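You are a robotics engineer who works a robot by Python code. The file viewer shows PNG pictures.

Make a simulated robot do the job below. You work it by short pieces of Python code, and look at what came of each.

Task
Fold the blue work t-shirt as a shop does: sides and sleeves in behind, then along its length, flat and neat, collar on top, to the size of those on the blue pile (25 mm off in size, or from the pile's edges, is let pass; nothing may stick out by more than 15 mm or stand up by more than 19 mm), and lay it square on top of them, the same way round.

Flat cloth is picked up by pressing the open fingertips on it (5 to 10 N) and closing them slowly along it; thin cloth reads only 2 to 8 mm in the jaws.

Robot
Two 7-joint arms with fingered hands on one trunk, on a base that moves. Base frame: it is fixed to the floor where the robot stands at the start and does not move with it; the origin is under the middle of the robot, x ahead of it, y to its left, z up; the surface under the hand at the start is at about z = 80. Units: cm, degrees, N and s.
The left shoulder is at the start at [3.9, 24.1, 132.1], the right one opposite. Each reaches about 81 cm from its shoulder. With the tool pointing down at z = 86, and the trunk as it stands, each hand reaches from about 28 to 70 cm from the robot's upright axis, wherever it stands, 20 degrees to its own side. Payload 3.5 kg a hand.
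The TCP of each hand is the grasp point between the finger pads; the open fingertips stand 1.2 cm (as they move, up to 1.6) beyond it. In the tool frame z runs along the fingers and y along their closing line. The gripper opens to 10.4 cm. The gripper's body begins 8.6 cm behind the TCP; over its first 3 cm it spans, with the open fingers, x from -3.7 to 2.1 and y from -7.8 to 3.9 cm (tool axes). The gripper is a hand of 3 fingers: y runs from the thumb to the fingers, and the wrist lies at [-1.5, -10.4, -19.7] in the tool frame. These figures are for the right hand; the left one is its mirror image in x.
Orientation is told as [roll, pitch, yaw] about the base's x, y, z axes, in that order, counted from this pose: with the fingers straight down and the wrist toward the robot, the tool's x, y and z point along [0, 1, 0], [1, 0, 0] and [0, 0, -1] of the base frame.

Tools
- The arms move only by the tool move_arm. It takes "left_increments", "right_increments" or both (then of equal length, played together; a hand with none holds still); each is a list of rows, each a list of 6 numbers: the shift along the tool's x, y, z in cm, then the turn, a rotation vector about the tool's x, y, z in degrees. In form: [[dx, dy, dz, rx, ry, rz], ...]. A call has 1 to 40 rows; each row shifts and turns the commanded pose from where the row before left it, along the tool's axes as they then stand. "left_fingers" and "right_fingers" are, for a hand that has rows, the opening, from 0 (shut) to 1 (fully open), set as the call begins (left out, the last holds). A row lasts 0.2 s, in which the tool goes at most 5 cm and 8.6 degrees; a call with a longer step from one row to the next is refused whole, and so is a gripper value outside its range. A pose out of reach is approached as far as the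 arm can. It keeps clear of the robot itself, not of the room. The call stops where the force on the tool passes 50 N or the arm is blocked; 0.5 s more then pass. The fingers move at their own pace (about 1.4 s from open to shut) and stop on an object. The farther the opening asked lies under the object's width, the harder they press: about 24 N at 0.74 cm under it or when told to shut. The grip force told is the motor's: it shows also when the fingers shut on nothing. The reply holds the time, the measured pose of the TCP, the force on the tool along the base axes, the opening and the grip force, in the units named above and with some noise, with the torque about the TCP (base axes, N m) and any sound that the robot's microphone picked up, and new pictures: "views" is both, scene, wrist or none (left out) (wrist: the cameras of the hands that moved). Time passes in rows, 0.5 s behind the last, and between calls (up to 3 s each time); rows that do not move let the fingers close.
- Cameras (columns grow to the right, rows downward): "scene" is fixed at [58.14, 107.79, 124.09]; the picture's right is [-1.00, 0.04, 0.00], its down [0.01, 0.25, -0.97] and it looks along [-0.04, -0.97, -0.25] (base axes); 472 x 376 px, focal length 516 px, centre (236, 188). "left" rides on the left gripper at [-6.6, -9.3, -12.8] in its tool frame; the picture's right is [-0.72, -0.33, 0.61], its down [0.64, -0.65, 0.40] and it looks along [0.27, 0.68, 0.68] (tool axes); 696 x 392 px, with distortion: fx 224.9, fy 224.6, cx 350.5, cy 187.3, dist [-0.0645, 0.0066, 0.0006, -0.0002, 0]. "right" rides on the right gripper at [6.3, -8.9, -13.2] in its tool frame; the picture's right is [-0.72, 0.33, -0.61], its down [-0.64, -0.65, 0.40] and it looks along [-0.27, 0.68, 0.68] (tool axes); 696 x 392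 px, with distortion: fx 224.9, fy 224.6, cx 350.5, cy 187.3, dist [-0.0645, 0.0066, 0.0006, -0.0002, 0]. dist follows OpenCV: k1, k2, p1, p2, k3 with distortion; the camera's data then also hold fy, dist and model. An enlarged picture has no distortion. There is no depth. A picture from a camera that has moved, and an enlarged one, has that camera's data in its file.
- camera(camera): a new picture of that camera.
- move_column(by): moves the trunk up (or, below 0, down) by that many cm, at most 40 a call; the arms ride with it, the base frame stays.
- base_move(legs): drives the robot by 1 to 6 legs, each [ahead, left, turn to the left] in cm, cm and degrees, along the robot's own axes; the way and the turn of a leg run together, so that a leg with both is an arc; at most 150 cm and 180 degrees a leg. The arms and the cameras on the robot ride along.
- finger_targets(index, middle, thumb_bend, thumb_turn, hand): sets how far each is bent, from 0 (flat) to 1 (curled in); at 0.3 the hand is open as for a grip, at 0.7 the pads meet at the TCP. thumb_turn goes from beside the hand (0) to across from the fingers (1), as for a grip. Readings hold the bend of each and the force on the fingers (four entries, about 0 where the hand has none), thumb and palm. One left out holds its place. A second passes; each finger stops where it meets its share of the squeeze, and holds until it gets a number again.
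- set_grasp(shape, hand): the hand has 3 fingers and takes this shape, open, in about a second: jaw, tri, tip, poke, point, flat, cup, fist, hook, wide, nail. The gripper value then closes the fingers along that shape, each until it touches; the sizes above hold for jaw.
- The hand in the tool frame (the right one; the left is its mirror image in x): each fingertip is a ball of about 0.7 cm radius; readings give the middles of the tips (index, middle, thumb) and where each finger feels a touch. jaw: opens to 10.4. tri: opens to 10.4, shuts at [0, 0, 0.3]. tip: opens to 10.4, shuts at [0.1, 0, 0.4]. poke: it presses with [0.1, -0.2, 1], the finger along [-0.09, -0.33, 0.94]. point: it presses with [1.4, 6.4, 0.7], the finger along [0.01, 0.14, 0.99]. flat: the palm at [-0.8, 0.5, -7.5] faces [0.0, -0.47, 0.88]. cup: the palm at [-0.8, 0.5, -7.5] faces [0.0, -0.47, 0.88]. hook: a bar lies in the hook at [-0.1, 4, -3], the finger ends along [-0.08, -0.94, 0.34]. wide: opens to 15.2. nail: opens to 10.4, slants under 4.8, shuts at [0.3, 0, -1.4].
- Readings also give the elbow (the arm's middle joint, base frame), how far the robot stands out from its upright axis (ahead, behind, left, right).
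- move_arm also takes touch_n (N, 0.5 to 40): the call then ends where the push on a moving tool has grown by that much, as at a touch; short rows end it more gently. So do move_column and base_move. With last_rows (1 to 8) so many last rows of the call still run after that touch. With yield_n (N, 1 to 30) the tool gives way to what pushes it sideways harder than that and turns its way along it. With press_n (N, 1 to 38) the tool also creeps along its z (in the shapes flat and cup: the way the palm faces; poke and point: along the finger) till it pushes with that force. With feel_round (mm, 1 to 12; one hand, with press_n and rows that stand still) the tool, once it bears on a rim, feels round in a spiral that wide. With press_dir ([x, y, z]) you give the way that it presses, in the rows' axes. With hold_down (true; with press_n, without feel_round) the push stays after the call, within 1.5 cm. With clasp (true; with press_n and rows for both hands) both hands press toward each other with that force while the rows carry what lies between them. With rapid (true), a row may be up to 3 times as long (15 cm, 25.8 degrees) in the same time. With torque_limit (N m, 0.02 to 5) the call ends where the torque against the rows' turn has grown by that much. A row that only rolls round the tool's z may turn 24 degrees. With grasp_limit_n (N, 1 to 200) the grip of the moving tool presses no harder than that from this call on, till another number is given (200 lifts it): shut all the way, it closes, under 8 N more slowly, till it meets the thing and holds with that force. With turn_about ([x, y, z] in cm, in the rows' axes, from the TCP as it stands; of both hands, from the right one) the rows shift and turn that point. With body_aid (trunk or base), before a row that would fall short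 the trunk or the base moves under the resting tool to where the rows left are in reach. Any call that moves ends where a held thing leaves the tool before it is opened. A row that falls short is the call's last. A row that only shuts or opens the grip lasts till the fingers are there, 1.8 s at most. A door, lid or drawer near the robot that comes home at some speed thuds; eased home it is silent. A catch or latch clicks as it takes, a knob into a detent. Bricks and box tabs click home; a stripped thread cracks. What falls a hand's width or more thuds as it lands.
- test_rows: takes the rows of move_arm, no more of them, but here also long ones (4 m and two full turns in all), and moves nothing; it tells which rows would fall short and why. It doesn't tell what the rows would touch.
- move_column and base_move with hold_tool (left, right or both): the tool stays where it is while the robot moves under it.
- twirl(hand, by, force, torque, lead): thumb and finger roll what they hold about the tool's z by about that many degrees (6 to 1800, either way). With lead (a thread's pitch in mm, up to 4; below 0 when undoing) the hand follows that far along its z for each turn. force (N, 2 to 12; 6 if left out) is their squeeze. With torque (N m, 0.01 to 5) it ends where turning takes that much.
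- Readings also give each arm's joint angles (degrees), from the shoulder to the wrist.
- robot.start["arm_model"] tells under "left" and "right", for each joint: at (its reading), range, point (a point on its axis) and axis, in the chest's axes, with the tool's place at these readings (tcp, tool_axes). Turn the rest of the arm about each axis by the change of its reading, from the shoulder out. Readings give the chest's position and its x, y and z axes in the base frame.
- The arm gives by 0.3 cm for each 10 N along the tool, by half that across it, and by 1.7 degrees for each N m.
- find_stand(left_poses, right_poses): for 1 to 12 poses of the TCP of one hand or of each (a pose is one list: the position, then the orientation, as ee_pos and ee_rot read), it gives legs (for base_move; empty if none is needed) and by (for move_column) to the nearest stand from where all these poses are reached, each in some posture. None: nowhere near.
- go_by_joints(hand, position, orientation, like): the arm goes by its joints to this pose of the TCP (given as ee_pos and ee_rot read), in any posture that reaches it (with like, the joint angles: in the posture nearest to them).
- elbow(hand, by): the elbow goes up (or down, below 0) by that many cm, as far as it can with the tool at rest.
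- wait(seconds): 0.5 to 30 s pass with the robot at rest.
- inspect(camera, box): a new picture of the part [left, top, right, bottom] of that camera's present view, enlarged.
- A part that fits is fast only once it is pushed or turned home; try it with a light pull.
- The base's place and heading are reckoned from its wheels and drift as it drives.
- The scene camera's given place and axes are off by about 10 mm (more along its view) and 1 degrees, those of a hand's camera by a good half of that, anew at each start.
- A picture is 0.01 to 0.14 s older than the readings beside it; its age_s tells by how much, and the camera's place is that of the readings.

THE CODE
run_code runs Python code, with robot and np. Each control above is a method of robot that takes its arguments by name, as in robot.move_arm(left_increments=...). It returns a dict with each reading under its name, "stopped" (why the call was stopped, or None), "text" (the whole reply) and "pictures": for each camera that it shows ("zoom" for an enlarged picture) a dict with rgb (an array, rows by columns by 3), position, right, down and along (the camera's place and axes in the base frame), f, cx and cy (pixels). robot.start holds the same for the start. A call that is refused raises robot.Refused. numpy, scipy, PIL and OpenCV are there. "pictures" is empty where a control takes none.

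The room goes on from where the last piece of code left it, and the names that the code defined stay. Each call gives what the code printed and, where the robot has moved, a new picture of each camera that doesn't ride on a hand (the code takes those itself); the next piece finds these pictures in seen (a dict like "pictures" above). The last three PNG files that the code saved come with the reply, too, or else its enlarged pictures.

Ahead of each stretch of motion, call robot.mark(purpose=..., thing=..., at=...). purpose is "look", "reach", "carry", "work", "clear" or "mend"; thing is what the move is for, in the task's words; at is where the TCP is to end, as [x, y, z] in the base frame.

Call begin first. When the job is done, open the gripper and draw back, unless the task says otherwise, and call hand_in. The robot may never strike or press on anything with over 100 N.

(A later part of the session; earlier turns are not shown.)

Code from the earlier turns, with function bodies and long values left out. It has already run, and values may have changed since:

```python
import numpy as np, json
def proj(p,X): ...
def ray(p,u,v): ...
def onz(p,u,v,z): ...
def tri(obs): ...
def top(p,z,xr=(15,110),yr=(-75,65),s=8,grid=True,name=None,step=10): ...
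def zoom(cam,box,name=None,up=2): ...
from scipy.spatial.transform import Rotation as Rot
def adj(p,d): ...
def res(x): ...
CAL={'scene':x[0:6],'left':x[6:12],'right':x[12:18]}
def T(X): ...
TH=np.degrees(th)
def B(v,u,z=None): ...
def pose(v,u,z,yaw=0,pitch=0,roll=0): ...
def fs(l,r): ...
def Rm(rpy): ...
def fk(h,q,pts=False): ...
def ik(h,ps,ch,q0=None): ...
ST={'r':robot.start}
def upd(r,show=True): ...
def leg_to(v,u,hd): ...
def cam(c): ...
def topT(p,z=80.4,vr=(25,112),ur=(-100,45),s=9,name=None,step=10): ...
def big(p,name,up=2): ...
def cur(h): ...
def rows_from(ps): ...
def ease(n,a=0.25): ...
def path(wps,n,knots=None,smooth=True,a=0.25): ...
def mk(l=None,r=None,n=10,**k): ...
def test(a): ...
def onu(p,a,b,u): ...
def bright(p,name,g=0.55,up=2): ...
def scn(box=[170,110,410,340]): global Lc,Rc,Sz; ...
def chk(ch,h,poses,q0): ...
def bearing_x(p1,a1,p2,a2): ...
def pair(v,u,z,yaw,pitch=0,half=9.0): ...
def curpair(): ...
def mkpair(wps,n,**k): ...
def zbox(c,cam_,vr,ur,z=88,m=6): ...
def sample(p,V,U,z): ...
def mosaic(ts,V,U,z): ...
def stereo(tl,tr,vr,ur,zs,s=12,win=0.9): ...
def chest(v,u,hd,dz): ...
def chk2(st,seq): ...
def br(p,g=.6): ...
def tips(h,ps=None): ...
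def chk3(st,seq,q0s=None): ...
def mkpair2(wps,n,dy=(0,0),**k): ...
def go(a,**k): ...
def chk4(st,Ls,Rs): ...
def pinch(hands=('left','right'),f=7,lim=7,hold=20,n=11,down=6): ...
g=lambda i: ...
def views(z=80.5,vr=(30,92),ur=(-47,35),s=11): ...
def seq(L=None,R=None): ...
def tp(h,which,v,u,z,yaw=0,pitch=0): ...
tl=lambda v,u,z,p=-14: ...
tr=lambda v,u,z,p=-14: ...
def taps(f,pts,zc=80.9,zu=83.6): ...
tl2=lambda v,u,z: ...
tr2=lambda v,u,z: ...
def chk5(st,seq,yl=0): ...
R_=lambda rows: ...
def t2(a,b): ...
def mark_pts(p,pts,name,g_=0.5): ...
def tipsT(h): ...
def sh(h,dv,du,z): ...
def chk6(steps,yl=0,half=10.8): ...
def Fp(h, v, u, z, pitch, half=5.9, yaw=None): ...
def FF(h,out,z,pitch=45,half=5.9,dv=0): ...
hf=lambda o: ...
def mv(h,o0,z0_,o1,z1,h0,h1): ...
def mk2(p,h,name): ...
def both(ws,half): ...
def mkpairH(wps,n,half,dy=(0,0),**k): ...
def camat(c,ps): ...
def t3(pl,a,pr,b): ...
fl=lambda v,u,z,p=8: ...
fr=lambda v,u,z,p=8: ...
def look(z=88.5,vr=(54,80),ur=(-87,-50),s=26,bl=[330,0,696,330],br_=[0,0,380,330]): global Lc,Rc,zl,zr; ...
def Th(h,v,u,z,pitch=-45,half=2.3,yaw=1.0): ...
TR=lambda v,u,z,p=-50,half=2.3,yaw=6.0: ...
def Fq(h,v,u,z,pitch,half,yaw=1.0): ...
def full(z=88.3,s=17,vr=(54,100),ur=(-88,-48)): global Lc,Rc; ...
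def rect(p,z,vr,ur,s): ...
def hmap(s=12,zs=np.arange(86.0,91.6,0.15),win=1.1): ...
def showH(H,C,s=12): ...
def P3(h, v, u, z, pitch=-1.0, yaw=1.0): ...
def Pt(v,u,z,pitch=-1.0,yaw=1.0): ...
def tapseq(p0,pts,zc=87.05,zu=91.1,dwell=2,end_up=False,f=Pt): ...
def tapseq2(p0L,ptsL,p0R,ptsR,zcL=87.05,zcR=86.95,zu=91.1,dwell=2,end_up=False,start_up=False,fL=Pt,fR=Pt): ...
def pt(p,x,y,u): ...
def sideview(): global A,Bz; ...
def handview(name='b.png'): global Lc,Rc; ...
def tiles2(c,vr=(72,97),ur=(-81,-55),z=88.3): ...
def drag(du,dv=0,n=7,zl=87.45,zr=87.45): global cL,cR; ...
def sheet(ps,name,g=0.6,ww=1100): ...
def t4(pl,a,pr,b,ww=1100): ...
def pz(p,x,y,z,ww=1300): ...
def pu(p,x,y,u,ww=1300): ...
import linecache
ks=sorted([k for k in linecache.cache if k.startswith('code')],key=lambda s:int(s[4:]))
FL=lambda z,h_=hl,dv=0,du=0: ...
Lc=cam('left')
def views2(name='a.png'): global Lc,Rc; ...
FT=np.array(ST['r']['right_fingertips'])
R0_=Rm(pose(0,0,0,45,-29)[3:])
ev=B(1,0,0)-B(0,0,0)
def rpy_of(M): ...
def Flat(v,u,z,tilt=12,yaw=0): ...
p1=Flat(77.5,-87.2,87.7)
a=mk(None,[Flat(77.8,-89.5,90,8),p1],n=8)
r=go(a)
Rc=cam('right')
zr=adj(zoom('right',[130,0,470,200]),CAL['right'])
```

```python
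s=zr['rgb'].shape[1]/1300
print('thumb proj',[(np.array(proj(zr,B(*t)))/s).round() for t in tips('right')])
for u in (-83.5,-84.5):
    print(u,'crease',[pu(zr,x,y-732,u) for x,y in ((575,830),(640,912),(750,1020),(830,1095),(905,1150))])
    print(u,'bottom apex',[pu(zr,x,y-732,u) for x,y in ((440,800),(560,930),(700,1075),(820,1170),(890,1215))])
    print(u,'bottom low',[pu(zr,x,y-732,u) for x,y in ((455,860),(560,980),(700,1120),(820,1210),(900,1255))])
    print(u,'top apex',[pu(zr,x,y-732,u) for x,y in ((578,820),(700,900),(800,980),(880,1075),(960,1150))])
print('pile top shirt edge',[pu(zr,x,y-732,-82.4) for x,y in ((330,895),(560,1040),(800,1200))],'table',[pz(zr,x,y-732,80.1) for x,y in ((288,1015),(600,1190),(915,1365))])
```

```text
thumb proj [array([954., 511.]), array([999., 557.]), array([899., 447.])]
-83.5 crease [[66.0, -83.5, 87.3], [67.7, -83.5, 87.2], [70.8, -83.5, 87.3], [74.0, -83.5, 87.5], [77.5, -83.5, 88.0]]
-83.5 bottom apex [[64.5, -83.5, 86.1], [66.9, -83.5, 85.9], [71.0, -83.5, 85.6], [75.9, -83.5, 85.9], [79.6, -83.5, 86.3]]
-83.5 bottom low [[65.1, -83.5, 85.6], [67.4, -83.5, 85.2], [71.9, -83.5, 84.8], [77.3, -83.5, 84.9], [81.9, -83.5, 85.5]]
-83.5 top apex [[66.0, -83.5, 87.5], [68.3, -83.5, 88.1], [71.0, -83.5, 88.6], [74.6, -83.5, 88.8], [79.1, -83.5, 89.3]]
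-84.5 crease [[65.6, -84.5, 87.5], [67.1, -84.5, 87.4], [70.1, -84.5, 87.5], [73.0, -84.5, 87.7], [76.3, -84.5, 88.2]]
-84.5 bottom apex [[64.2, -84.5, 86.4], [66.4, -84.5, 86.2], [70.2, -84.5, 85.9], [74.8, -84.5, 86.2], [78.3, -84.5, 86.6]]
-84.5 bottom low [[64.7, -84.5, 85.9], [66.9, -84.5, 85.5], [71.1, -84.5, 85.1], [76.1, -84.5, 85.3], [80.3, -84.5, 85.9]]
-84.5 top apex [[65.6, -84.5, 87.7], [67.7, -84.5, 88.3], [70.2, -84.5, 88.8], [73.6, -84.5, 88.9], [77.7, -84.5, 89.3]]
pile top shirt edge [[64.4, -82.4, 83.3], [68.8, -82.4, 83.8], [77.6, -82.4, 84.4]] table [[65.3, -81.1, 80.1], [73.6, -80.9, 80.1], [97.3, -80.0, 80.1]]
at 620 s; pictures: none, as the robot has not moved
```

```python
W_=[(-86.6,87.2),(-85.9,86.85),(-85.2,86.75),(-84.5,86.9),(-83.8,87.1),(-83.1,87.3),(-82.5,87.4),(-82.0,87.4),(-81.7,87.4)]
r=go(seq(None,[Flat(77.5,u,z) for u,z in W_]))
print(tips('right'))
Rc=cam('right'); zr=adj(zoom('right',[130,0,470,200]),CAL['right']); H=adj(zoom('scene',[48,135,198,220]),CAL['scene']); sheet([zr,H],'a.png',0.5,1200)
```

```text
t 622.6 stopped None base [33.95, -59.01, 15.2] [ 19.3 -65.3] chest z 134.14
left [ 62.82 -57.8   89.99] rpy [ -0.5 -14.1 -79.6] F [-1.8, 1.1, 2.4] w 0.0 gf 9.7 ff [0.0, 0.0, 0.1, 0.0, 0.0, 0.0] q [40.9, 31.6, -61.9, 79.7, 94.1, -45.7, -62.8]
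right [ 74.48 -88.24  82.04] rpy [ -8.9 -20.3  48.7] F [0.3, -1.6, 1.7] w 9.58 gf 0.1 ff [0.0, 0.1, 0.0, 0.0, 0.0, 0.1] q [27.2, 26.7, -32.2, 52.0, 103.5, -30.0, -90.7]
[[ 78.8 -80.9  87.4]
 [ 81.1 -81.8  87.7]
 [ 73.5 -82.1  87.8]]
at 623 s; pictures: scene, a.png
```

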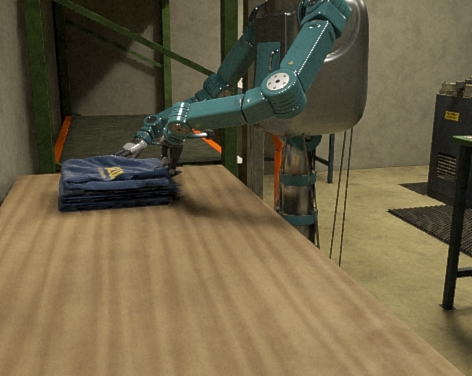

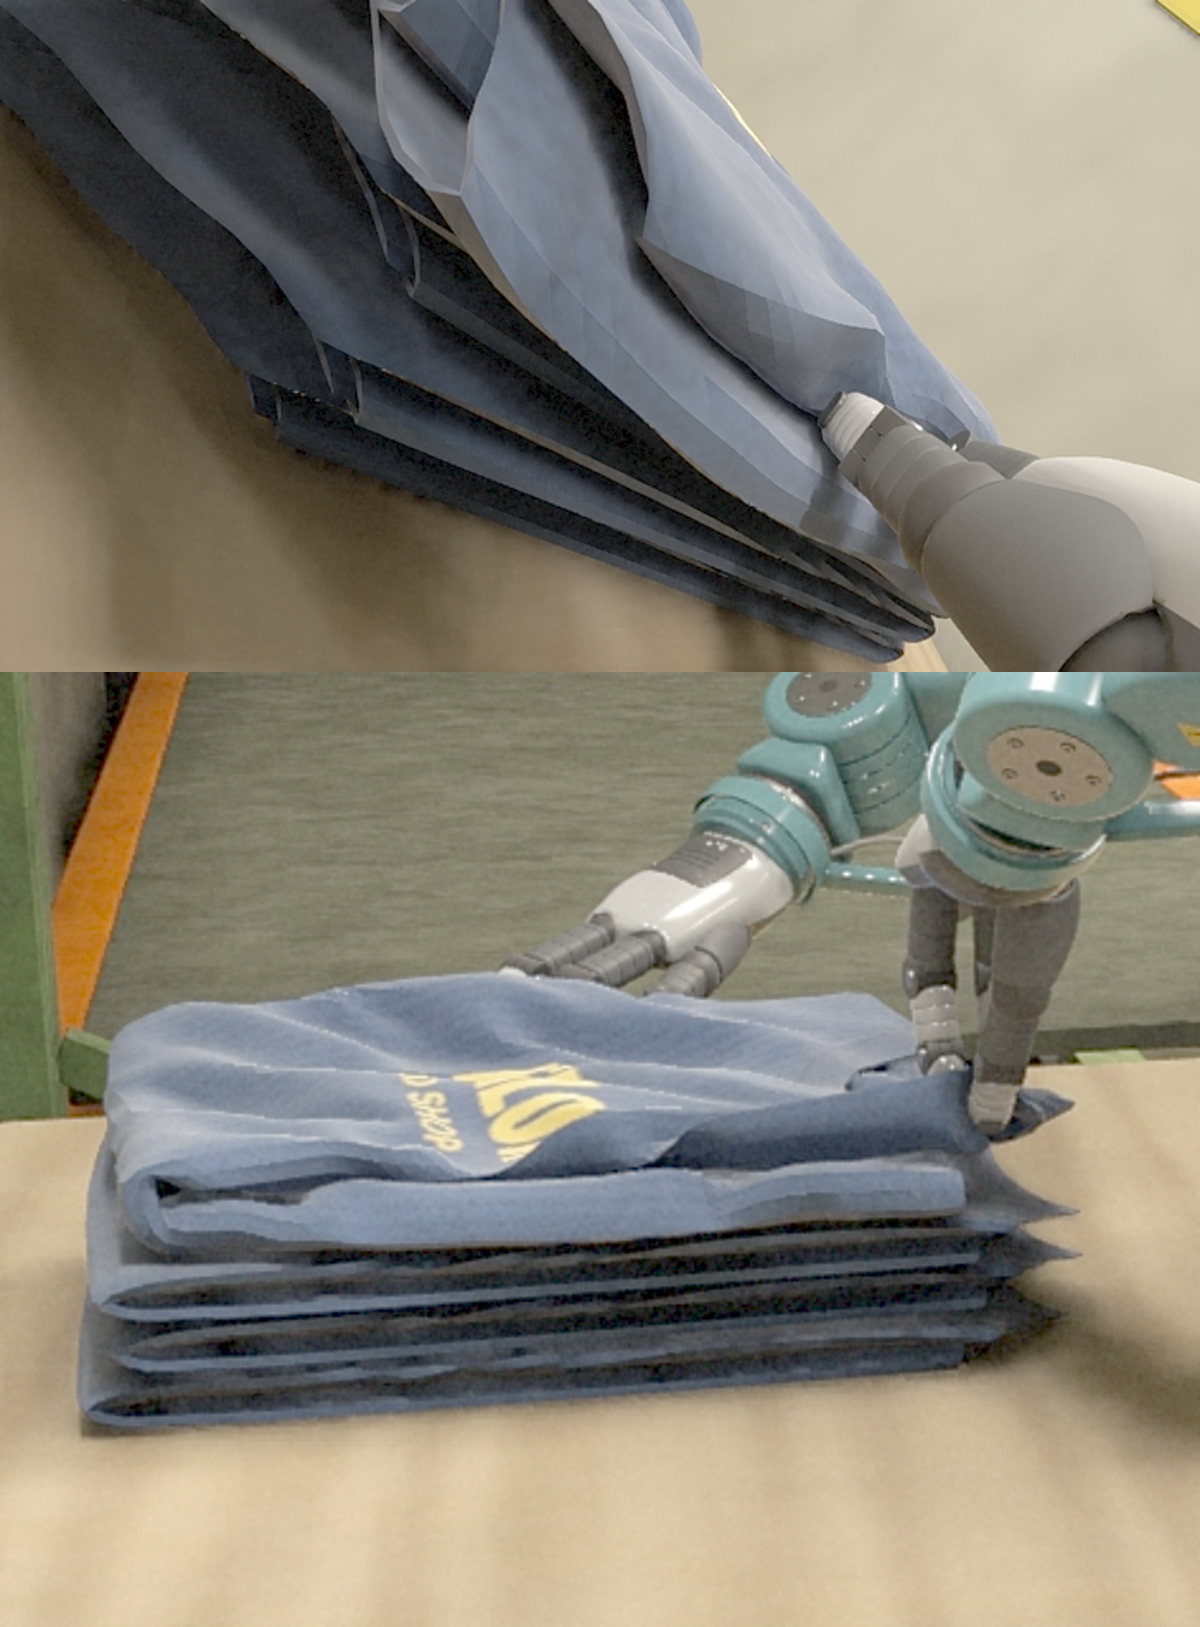

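```python
import re
out=[]
for k in ks:
    n=int(k[4:])
    if 76<=n<=182:
        src=''.join(linecache.cache[k][2])
        if 'move_arm' in src or 'go(' in src or 'base_move' in src or 'move_column' in src or 'pinch(' in src:
            ls=[l for l in src.split('\n') if l.strip() and not re.match(r"\s*(zl|zr|zs|H=|Sz|bright|print|views|look|Lc=|Rc=|mark_pts|Sc=|zoom|g\(|W=|W\.|F=|z=zoom|zf|zn|zb)",l)]
            out.append('## %d\n'%n+'\n'.join(ls))
txt='\n'.join(out); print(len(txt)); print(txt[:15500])
```

```text
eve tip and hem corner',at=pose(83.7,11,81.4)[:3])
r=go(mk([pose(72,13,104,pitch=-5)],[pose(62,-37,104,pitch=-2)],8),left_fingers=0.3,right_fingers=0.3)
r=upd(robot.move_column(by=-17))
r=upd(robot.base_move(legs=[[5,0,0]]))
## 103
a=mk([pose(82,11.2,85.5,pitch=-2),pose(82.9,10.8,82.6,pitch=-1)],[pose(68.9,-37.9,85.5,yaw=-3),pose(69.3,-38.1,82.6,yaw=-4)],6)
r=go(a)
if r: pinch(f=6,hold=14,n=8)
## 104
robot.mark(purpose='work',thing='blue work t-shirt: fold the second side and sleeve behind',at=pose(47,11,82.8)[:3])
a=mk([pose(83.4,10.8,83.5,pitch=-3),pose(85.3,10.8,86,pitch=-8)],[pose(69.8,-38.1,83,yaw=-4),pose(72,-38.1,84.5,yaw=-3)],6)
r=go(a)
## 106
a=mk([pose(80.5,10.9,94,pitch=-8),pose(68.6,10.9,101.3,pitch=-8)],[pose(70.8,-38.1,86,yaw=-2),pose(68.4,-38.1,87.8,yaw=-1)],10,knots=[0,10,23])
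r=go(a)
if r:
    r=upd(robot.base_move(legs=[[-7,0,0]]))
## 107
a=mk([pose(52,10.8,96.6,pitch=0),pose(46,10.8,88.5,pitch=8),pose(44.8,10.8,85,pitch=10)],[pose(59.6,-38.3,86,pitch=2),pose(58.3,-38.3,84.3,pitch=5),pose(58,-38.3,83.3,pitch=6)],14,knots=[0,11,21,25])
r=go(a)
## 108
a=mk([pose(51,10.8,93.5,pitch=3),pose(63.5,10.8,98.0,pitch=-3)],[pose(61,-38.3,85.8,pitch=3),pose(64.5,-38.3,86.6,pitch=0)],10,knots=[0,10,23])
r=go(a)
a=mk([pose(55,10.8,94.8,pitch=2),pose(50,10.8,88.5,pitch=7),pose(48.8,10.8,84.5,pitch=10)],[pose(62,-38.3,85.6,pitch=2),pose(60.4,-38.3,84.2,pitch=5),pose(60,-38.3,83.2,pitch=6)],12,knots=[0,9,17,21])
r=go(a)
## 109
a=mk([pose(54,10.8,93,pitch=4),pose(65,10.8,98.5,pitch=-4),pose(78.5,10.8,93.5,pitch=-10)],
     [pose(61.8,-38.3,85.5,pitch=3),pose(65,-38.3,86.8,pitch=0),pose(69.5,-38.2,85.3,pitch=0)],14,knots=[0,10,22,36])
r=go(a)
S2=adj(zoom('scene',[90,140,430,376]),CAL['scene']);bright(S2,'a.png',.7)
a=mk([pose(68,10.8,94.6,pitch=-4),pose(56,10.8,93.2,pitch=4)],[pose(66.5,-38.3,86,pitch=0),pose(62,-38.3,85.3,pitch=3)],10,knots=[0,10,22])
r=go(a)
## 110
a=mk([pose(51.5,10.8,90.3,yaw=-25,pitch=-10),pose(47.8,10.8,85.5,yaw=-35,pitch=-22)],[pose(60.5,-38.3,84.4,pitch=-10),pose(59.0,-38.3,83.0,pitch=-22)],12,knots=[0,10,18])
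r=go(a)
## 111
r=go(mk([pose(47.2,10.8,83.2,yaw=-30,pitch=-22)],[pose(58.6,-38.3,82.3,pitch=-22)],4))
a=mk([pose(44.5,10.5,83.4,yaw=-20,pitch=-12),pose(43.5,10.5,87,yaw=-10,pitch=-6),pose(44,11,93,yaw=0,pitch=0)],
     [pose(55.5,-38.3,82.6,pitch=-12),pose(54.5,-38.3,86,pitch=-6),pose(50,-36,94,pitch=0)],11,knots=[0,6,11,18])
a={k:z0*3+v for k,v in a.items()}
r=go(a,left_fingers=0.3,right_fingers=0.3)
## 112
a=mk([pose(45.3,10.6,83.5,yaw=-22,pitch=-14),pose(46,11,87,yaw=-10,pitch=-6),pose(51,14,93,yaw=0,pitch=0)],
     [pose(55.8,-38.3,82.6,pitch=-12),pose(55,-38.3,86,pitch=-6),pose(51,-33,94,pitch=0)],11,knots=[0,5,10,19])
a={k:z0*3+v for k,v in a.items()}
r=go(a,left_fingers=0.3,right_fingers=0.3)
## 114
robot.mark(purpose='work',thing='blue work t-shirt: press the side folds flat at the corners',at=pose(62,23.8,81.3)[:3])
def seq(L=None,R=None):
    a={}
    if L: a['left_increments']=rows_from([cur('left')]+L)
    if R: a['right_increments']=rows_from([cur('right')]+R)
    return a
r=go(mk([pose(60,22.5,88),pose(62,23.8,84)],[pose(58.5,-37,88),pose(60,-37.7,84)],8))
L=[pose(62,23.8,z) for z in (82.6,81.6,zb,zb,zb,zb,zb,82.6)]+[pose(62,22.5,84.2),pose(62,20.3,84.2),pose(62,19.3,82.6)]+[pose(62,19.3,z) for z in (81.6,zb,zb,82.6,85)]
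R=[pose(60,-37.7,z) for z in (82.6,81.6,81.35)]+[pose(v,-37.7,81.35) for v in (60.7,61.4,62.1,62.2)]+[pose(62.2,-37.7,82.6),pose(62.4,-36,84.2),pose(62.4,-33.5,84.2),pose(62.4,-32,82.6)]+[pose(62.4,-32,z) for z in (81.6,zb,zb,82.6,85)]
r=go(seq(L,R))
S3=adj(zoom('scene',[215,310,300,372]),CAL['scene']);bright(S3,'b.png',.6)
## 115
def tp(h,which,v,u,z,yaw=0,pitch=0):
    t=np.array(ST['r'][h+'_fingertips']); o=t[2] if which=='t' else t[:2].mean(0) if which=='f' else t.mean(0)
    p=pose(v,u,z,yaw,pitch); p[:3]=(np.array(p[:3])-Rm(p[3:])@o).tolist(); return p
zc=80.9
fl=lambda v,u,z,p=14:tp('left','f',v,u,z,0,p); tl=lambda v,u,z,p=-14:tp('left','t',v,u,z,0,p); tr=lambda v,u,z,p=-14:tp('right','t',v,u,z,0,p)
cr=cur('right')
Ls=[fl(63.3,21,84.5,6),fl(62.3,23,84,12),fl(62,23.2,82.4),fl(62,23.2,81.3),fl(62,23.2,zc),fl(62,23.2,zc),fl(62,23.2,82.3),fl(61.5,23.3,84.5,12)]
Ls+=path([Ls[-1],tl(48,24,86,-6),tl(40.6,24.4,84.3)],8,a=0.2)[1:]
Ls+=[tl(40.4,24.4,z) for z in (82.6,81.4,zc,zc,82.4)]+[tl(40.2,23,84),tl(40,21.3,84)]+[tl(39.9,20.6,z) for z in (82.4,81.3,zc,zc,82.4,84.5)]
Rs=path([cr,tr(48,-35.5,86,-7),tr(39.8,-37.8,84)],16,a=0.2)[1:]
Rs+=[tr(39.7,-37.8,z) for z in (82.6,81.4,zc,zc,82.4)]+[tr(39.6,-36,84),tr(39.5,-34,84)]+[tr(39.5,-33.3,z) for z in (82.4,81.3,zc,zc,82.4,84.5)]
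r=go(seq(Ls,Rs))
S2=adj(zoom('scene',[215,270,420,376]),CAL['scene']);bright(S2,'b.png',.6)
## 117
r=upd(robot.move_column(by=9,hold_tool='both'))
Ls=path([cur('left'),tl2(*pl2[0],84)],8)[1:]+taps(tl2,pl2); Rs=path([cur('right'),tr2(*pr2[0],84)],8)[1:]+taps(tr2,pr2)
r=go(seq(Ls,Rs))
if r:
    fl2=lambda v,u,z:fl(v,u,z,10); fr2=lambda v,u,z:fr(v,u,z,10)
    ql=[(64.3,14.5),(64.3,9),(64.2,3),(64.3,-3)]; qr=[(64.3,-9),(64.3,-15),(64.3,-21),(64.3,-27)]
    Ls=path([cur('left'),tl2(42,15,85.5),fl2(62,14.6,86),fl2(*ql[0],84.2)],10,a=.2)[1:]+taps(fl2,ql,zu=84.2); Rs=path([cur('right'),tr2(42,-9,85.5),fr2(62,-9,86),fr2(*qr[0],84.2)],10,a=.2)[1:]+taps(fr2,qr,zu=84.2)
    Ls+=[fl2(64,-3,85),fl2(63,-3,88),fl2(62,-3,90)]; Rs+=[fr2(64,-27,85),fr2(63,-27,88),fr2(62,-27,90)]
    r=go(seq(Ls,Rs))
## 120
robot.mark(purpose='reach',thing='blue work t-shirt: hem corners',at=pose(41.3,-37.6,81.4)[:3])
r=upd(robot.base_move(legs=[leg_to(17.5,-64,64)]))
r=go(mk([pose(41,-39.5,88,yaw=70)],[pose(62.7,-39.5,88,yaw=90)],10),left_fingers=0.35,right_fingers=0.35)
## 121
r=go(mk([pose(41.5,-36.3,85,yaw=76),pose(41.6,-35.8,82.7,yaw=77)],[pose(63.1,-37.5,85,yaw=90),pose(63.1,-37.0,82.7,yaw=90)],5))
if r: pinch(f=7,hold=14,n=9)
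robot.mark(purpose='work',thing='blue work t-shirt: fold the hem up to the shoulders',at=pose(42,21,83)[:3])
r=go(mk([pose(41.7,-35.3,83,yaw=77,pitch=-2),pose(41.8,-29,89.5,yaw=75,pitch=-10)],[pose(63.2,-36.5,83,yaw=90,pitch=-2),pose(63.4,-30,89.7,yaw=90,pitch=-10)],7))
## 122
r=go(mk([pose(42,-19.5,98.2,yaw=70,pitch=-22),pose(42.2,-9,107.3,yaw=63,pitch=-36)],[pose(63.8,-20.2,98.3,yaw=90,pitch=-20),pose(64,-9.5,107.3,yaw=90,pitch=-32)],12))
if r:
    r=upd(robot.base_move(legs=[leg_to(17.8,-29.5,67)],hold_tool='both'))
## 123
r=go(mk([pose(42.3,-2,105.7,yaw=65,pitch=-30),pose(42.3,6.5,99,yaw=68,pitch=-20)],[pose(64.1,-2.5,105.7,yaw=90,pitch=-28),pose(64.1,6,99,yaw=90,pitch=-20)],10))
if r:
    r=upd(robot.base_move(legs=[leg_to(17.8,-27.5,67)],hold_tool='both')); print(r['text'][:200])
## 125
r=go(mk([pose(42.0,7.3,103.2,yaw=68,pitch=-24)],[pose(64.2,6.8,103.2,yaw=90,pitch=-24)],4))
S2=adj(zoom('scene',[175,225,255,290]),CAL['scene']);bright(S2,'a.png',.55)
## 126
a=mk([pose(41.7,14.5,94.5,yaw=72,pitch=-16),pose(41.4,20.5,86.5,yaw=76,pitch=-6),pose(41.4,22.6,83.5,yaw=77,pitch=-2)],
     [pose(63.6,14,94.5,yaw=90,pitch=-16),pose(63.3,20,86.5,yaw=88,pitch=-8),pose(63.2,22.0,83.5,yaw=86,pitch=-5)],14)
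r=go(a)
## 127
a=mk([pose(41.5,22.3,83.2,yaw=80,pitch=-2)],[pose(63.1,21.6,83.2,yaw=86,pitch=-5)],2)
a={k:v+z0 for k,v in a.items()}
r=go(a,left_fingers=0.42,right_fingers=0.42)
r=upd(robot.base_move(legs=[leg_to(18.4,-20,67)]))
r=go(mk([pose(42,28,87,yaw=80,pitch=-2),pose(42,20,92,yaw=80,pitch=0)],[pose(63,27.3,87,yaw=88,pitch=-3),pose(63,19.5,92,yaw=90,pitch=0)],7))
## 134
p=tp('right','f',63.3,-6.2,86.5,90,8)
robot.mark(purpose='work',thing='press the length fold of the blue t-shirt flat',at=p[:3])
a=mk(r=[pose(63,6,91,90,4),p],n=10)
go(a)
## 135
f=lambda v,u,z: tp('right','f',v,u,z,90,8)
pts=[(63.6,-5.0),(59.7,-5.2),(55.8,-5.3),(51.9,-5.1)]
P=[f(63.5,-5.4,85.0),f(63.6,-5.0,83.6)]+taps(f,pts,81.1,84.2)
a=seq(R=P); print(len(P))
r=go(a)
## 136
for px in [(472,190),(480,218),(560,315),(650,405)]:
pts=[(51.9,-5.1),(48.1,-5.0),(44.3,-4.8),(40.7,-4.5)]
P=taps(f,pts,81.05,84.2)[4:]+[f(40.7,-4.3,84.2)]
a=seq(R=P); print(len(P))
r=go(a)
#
at 623 s; pictures: none, as the robot has not moved
```

```python
r=go(seq(None,[Flat(77.5,-81.8,87.15),Flat(77.5,-81.9,86.9),Flat(77.5,-81.9,86.8)]))
print(tips('right'),r['right_finger forces'])
n=6; s_=ease(n,0.3)[1:]
r=go(seq([pose(62.9,-57.8+0.6*k,90.0,-80,-14) for k in s_],[Flat(77.5,-81.9+2.4*k,86.8) for k in s_]))
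print(tips('right'),r['right_finger forces'])
Rc=cam('right'); zr=adj(zoom('right',[130,0,470,200]),CAL['right']); H=adj(zoom('scene',[48,135,198,220]),CAL['scene']); sheet([zr,H],'a.png',0.5,1200)
```

```text
t 623.9 stopped None base [33.95, -59.01, 15.2] [ 19.3 -65.3] chest z 134.14
left [ 62.81 -57.8   90.  ] rpy [ -0.5 -14.1 -79.6] F [-2.2, 1.5, 2.5] w 0.0 gf 8.9 ff [0.1, 0.0, 0.0, 0.1, 0.1, 0.0] q [40.9, 31.6, -61.9, 79.7, 94.1, -45.7, -62.8]
right [ 74.39 -88.39  81.51] rpy [ -8.9 -20.5  48.8] F [0.1, -1.8, 1.6] w 0.0 gf 0.2 ff [0.0, 0.1, 0.1, 0.0, 0.0, 0.0] q [27.2, 25.6, -30.8, 49.9, 104.7, -31.0, -93.8]
[[ 78.8 -81.2  87. ]
 [ 81.1 -81.9  87.2]
 [ 73.3 -82.2  87.3]] [0.0, 0.1, 0.1, 0.0, 0.0, 0.0]
t 625.4 stopped None base [33.95, -59.01, 15.2] [ 19.3 -65.3] chest z 134.14
left [ 62.92 -57.23  90.01] rpy [  0.2 -13.9 -80.3] F [-1.7, 1.5, 2.6] w 0.0 gf 9.1 ff [0.0, 0.0, 0.1, 0.0, 0.1, 0.0] q [40.8, 32.2, -61.5, 79.7, 94.4, -46.1, -64.1]
right [ 74.39 -86.02  81.51] rpy [ -9.1 -20.3  48.6] F [0.7, -2.4, 3.1] w 9.58 gf 0.0 ff [0.0, 0.1, 0.1, 0.1, 0.1, 0.0] q [27.0, 24.7, -33.5, 52.7, 101.1, -27.3, -88.7]
[[ 78.6 -78.8  87. ]
 [ 81.1 -79.6  87.2]
 [ 73.4 -79.8  87.2]] [0.0, 0.1, 0.1, 0.1, 0.1, 0.0]
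at 626 s; pictures: scene, a.png
```

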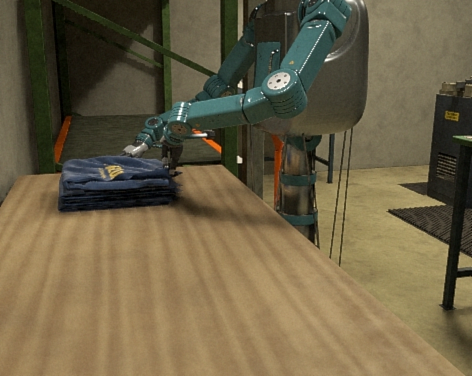

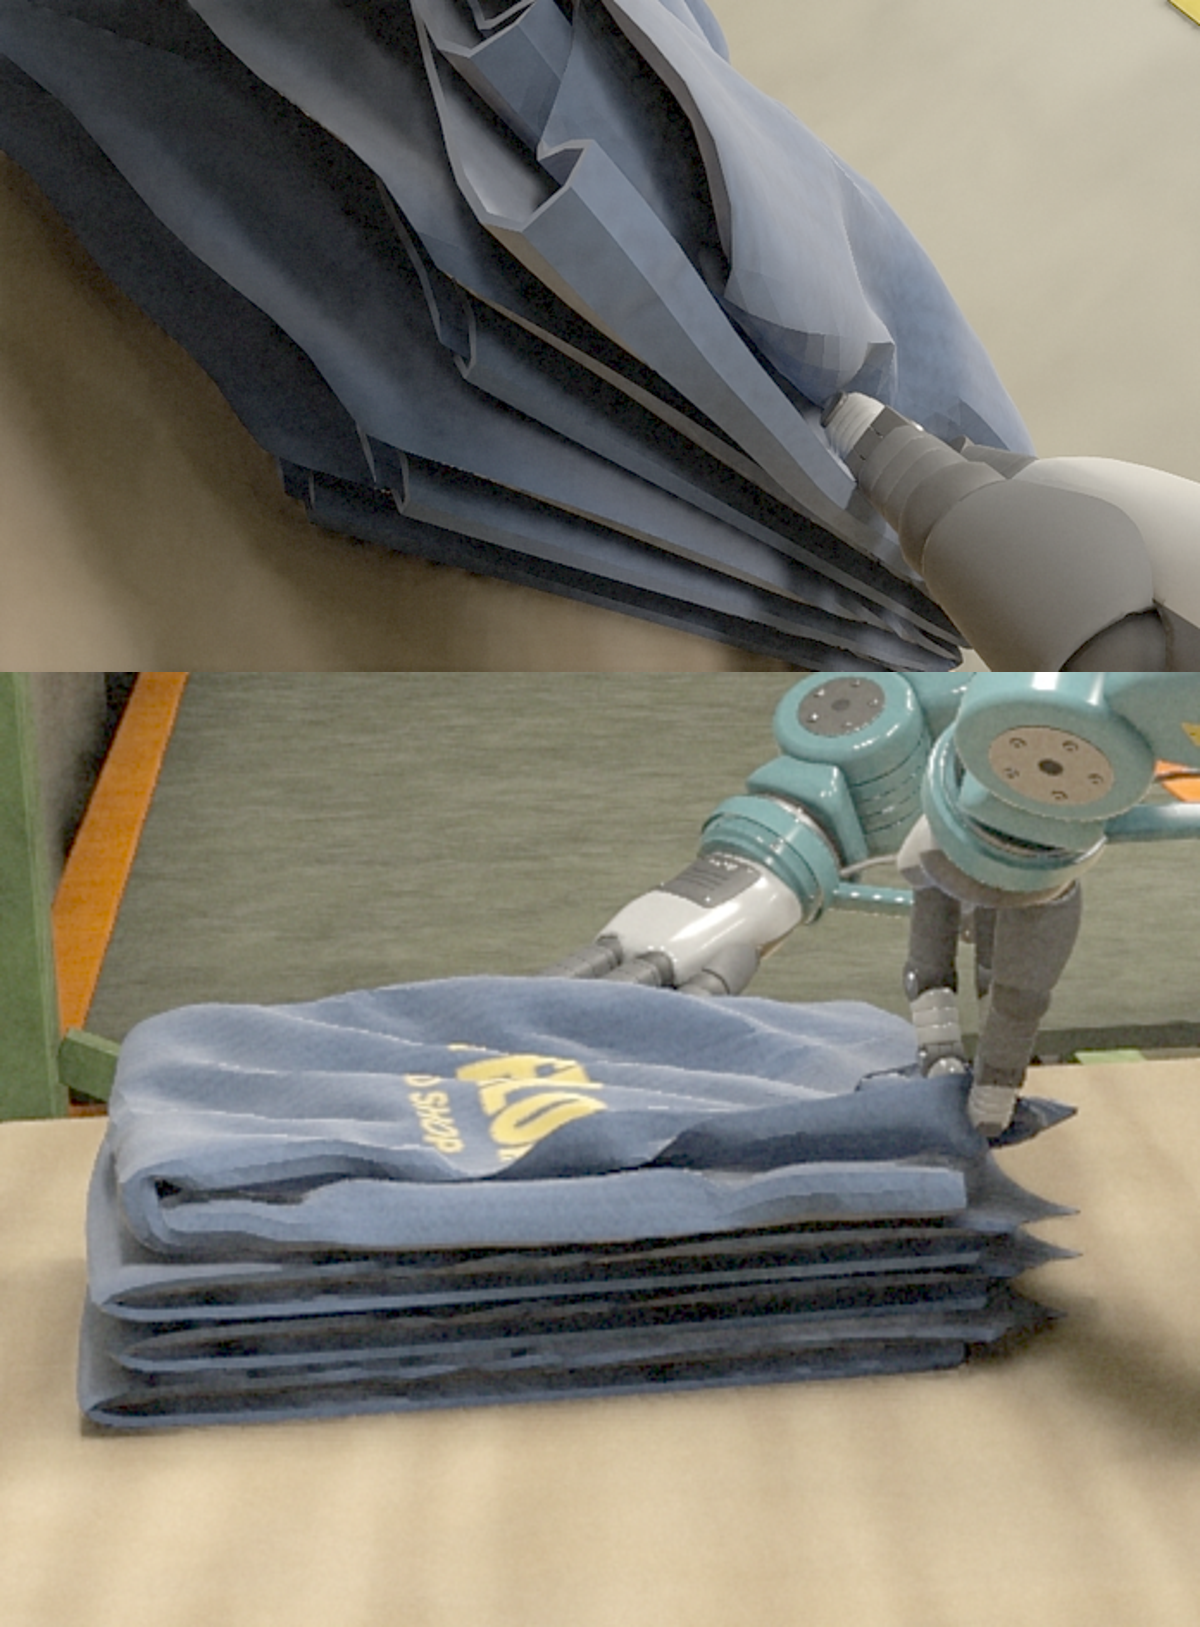

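```python
W_=[(-79.5,87.3),(-79.7,87.8),(-80.3,88.2),(-81.5,88.5),(-83.0,88.7),(-84.6,88.8),(-86.0,88.8),(-86.8,88.7),(-87.2,88.6)]
r=go(seq(None,[Flat(77.5,u,z) for u,z in W_]))
Rc=cam('right'); zr=adj(zoom('right',[130,0,470,200]),CAL['right']); H=adj(zoom('scene',[48,135,198,220]),CAL['scene']); sheet([zr,H],'a.png',0.5,1200)
Lc=cam('left'); zl=adj(zoom('left',[170,90,470,390]),CAL['left']); sheet([zl],'b.png',0.5,1400)
```

```text
t 627.8 stopped None base [33.95, -59.01, 15.2] [ 19.3 -65.3] chest z 134.16
left [ 62.91 -57.24  90.  ] rpy [  0.2 -13.9 -80.3] F [-1.7, 1.2, 2.6] w 0.0 gf 9.1 ff [0.1, 0.1, 0.1, 0.1, 0.0, 0.1] q [40.8, 32.1, -61.6, 79.7, 94.4, -46.1, -64.1]
right [ 74.39 -93.79  83.22] rpy [ -9.3 -19.9  48.8] F [0.2, -0.7, 1.0] w 0.0 gf 0.1 ff [0.1, 0.0, 0.0, 0.0, 0.0, 0.0] q [27.5, 31.0, -28.9, 49.9, 107.6, -35.9, -95.2]
at 628 s; pictures: scene, a.png, b.png
```

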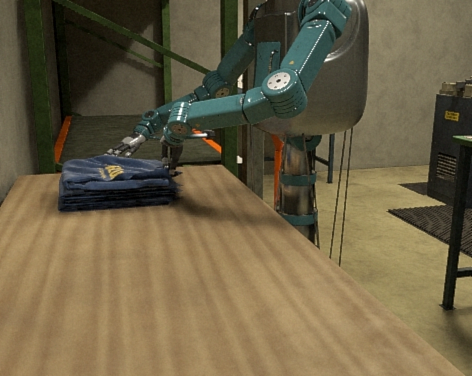

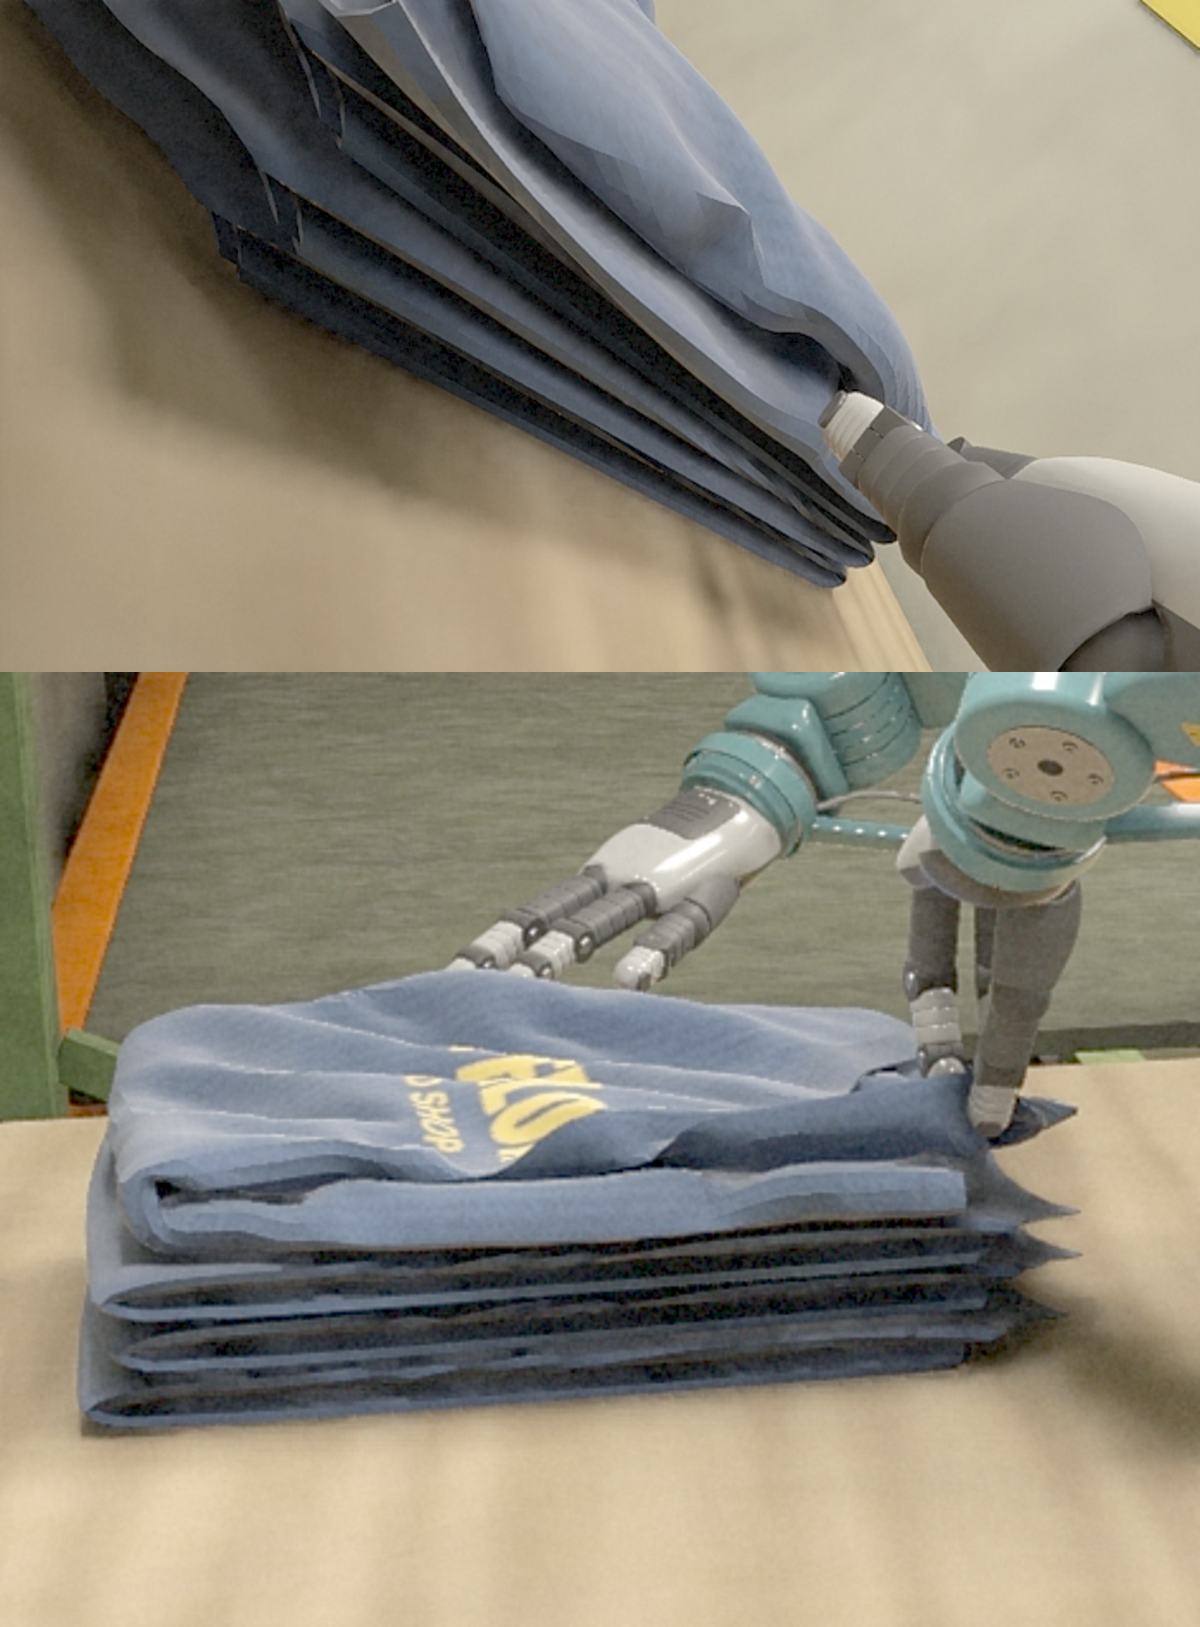

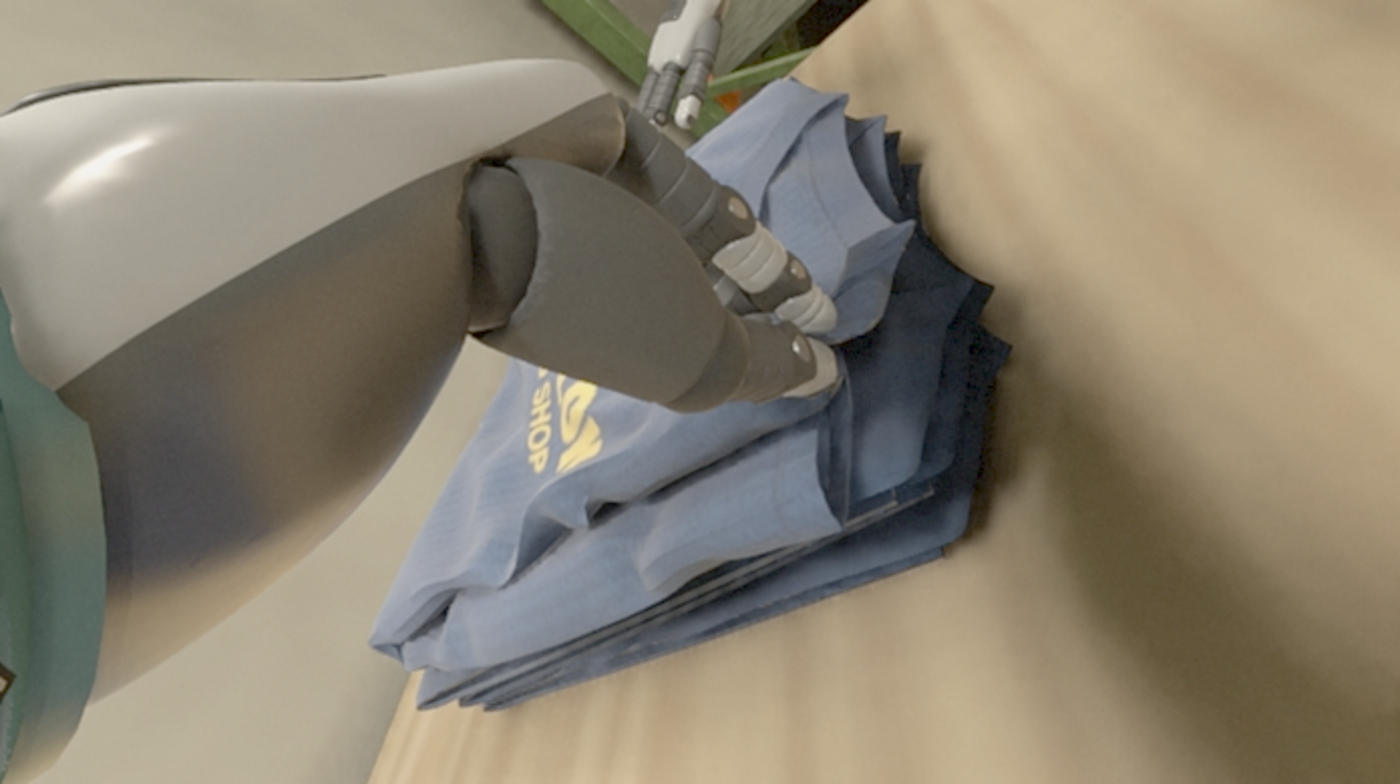

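```python
r=go(mk([pose(62.9,-57.1,88.55,-82,-25)],None,n=4))
robot.mark(purpose='clear',thing='blue work t-shirt',at=B(68,-60,102).tolist())
a=seq([pose(62.9,-57.1,88.7,-82,-25),pose(62.8,-57.0,88.9,-82,-25),pose(62.7,-56.4,89.0,-82,-25)])
a['left_increments']+=rows_from(path([pose(62.7,-56.4,89.0,-82,-25),pose(62.2,-53.6,89.8,-80,-23),pose(62.5,-53,94,-60,-14),pose(68,-60,102,1,6)],19))
r=go(a,left_fingers=0.35)
Lc=cam('left'); Rc=cam('right')
s=20; g(topT(Lc,88.3,(54,100),(-90,-48),s,None,5)).save('a.png')
H=adj(zoom('scene',[48,135,198,220]),CAL['scene']); zl=adj(zoom('left',[330,10,696,320]),CAL['left']); sheet([zl,H],'b.png',0.55,1200)
```

```text
t 629.1 stopped None base [33.95, -59.01, 15.2] [ 19.3 -65.3] chest z 134.16
left [ 62.9  -57.08  88.56] rpy [  0.4 -25.1 -82.2] F [-1.4, 1.5, 2.9] w 0.0 gf 8.8 ff [0.0, 0.0, 0.0, 0.1, 0.0, 0.1] q [34.1, 28.5, -52.0, 68.9, 109.9, -51.2, -88.3]
right [ 74.4  -93.78  83.23] rpy [ -9.3 -19.9  48.8] F [0.4, -0.9, 1.3] w 0.0 gf 0.0 ff [0.1, 0.0, 0.1, 0.1, 0.0, 0.1] q [27.6, 31.0, -28.9, 49.9, 107.6, -35.8, -95.1]
t 633.9 stopped None base [33.95, -59.01, 15.2] [ 19.3 -65.3] chest z 134.17
left [ 68.04 -59.97 101.95] rpy [0.  6.2 1.1] F [-0.2, 0.8, 1.1] w 3.55 gf 0.0 ff [0.0, 0.0, 0.0, 0.1, 0.0, 0.0] q [47.8, 12.1, -54.2, 96.7, 19.0, -95.0, 54.2]
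right [ 74.41 -93.78  83.22] rpy [ -9.3 -19.9  48.8] F [0.5, -0.8, 1.8] w 0.0 gf 0.0 ff [0.0, 0.1, 0.0, 0.1, 0.0, 0.0] q [27.6, 31.0, -29.0, 49.9, 107.6, -35.8, -95.2]
at 634 s; pictures: scene, a.png, b.png
```

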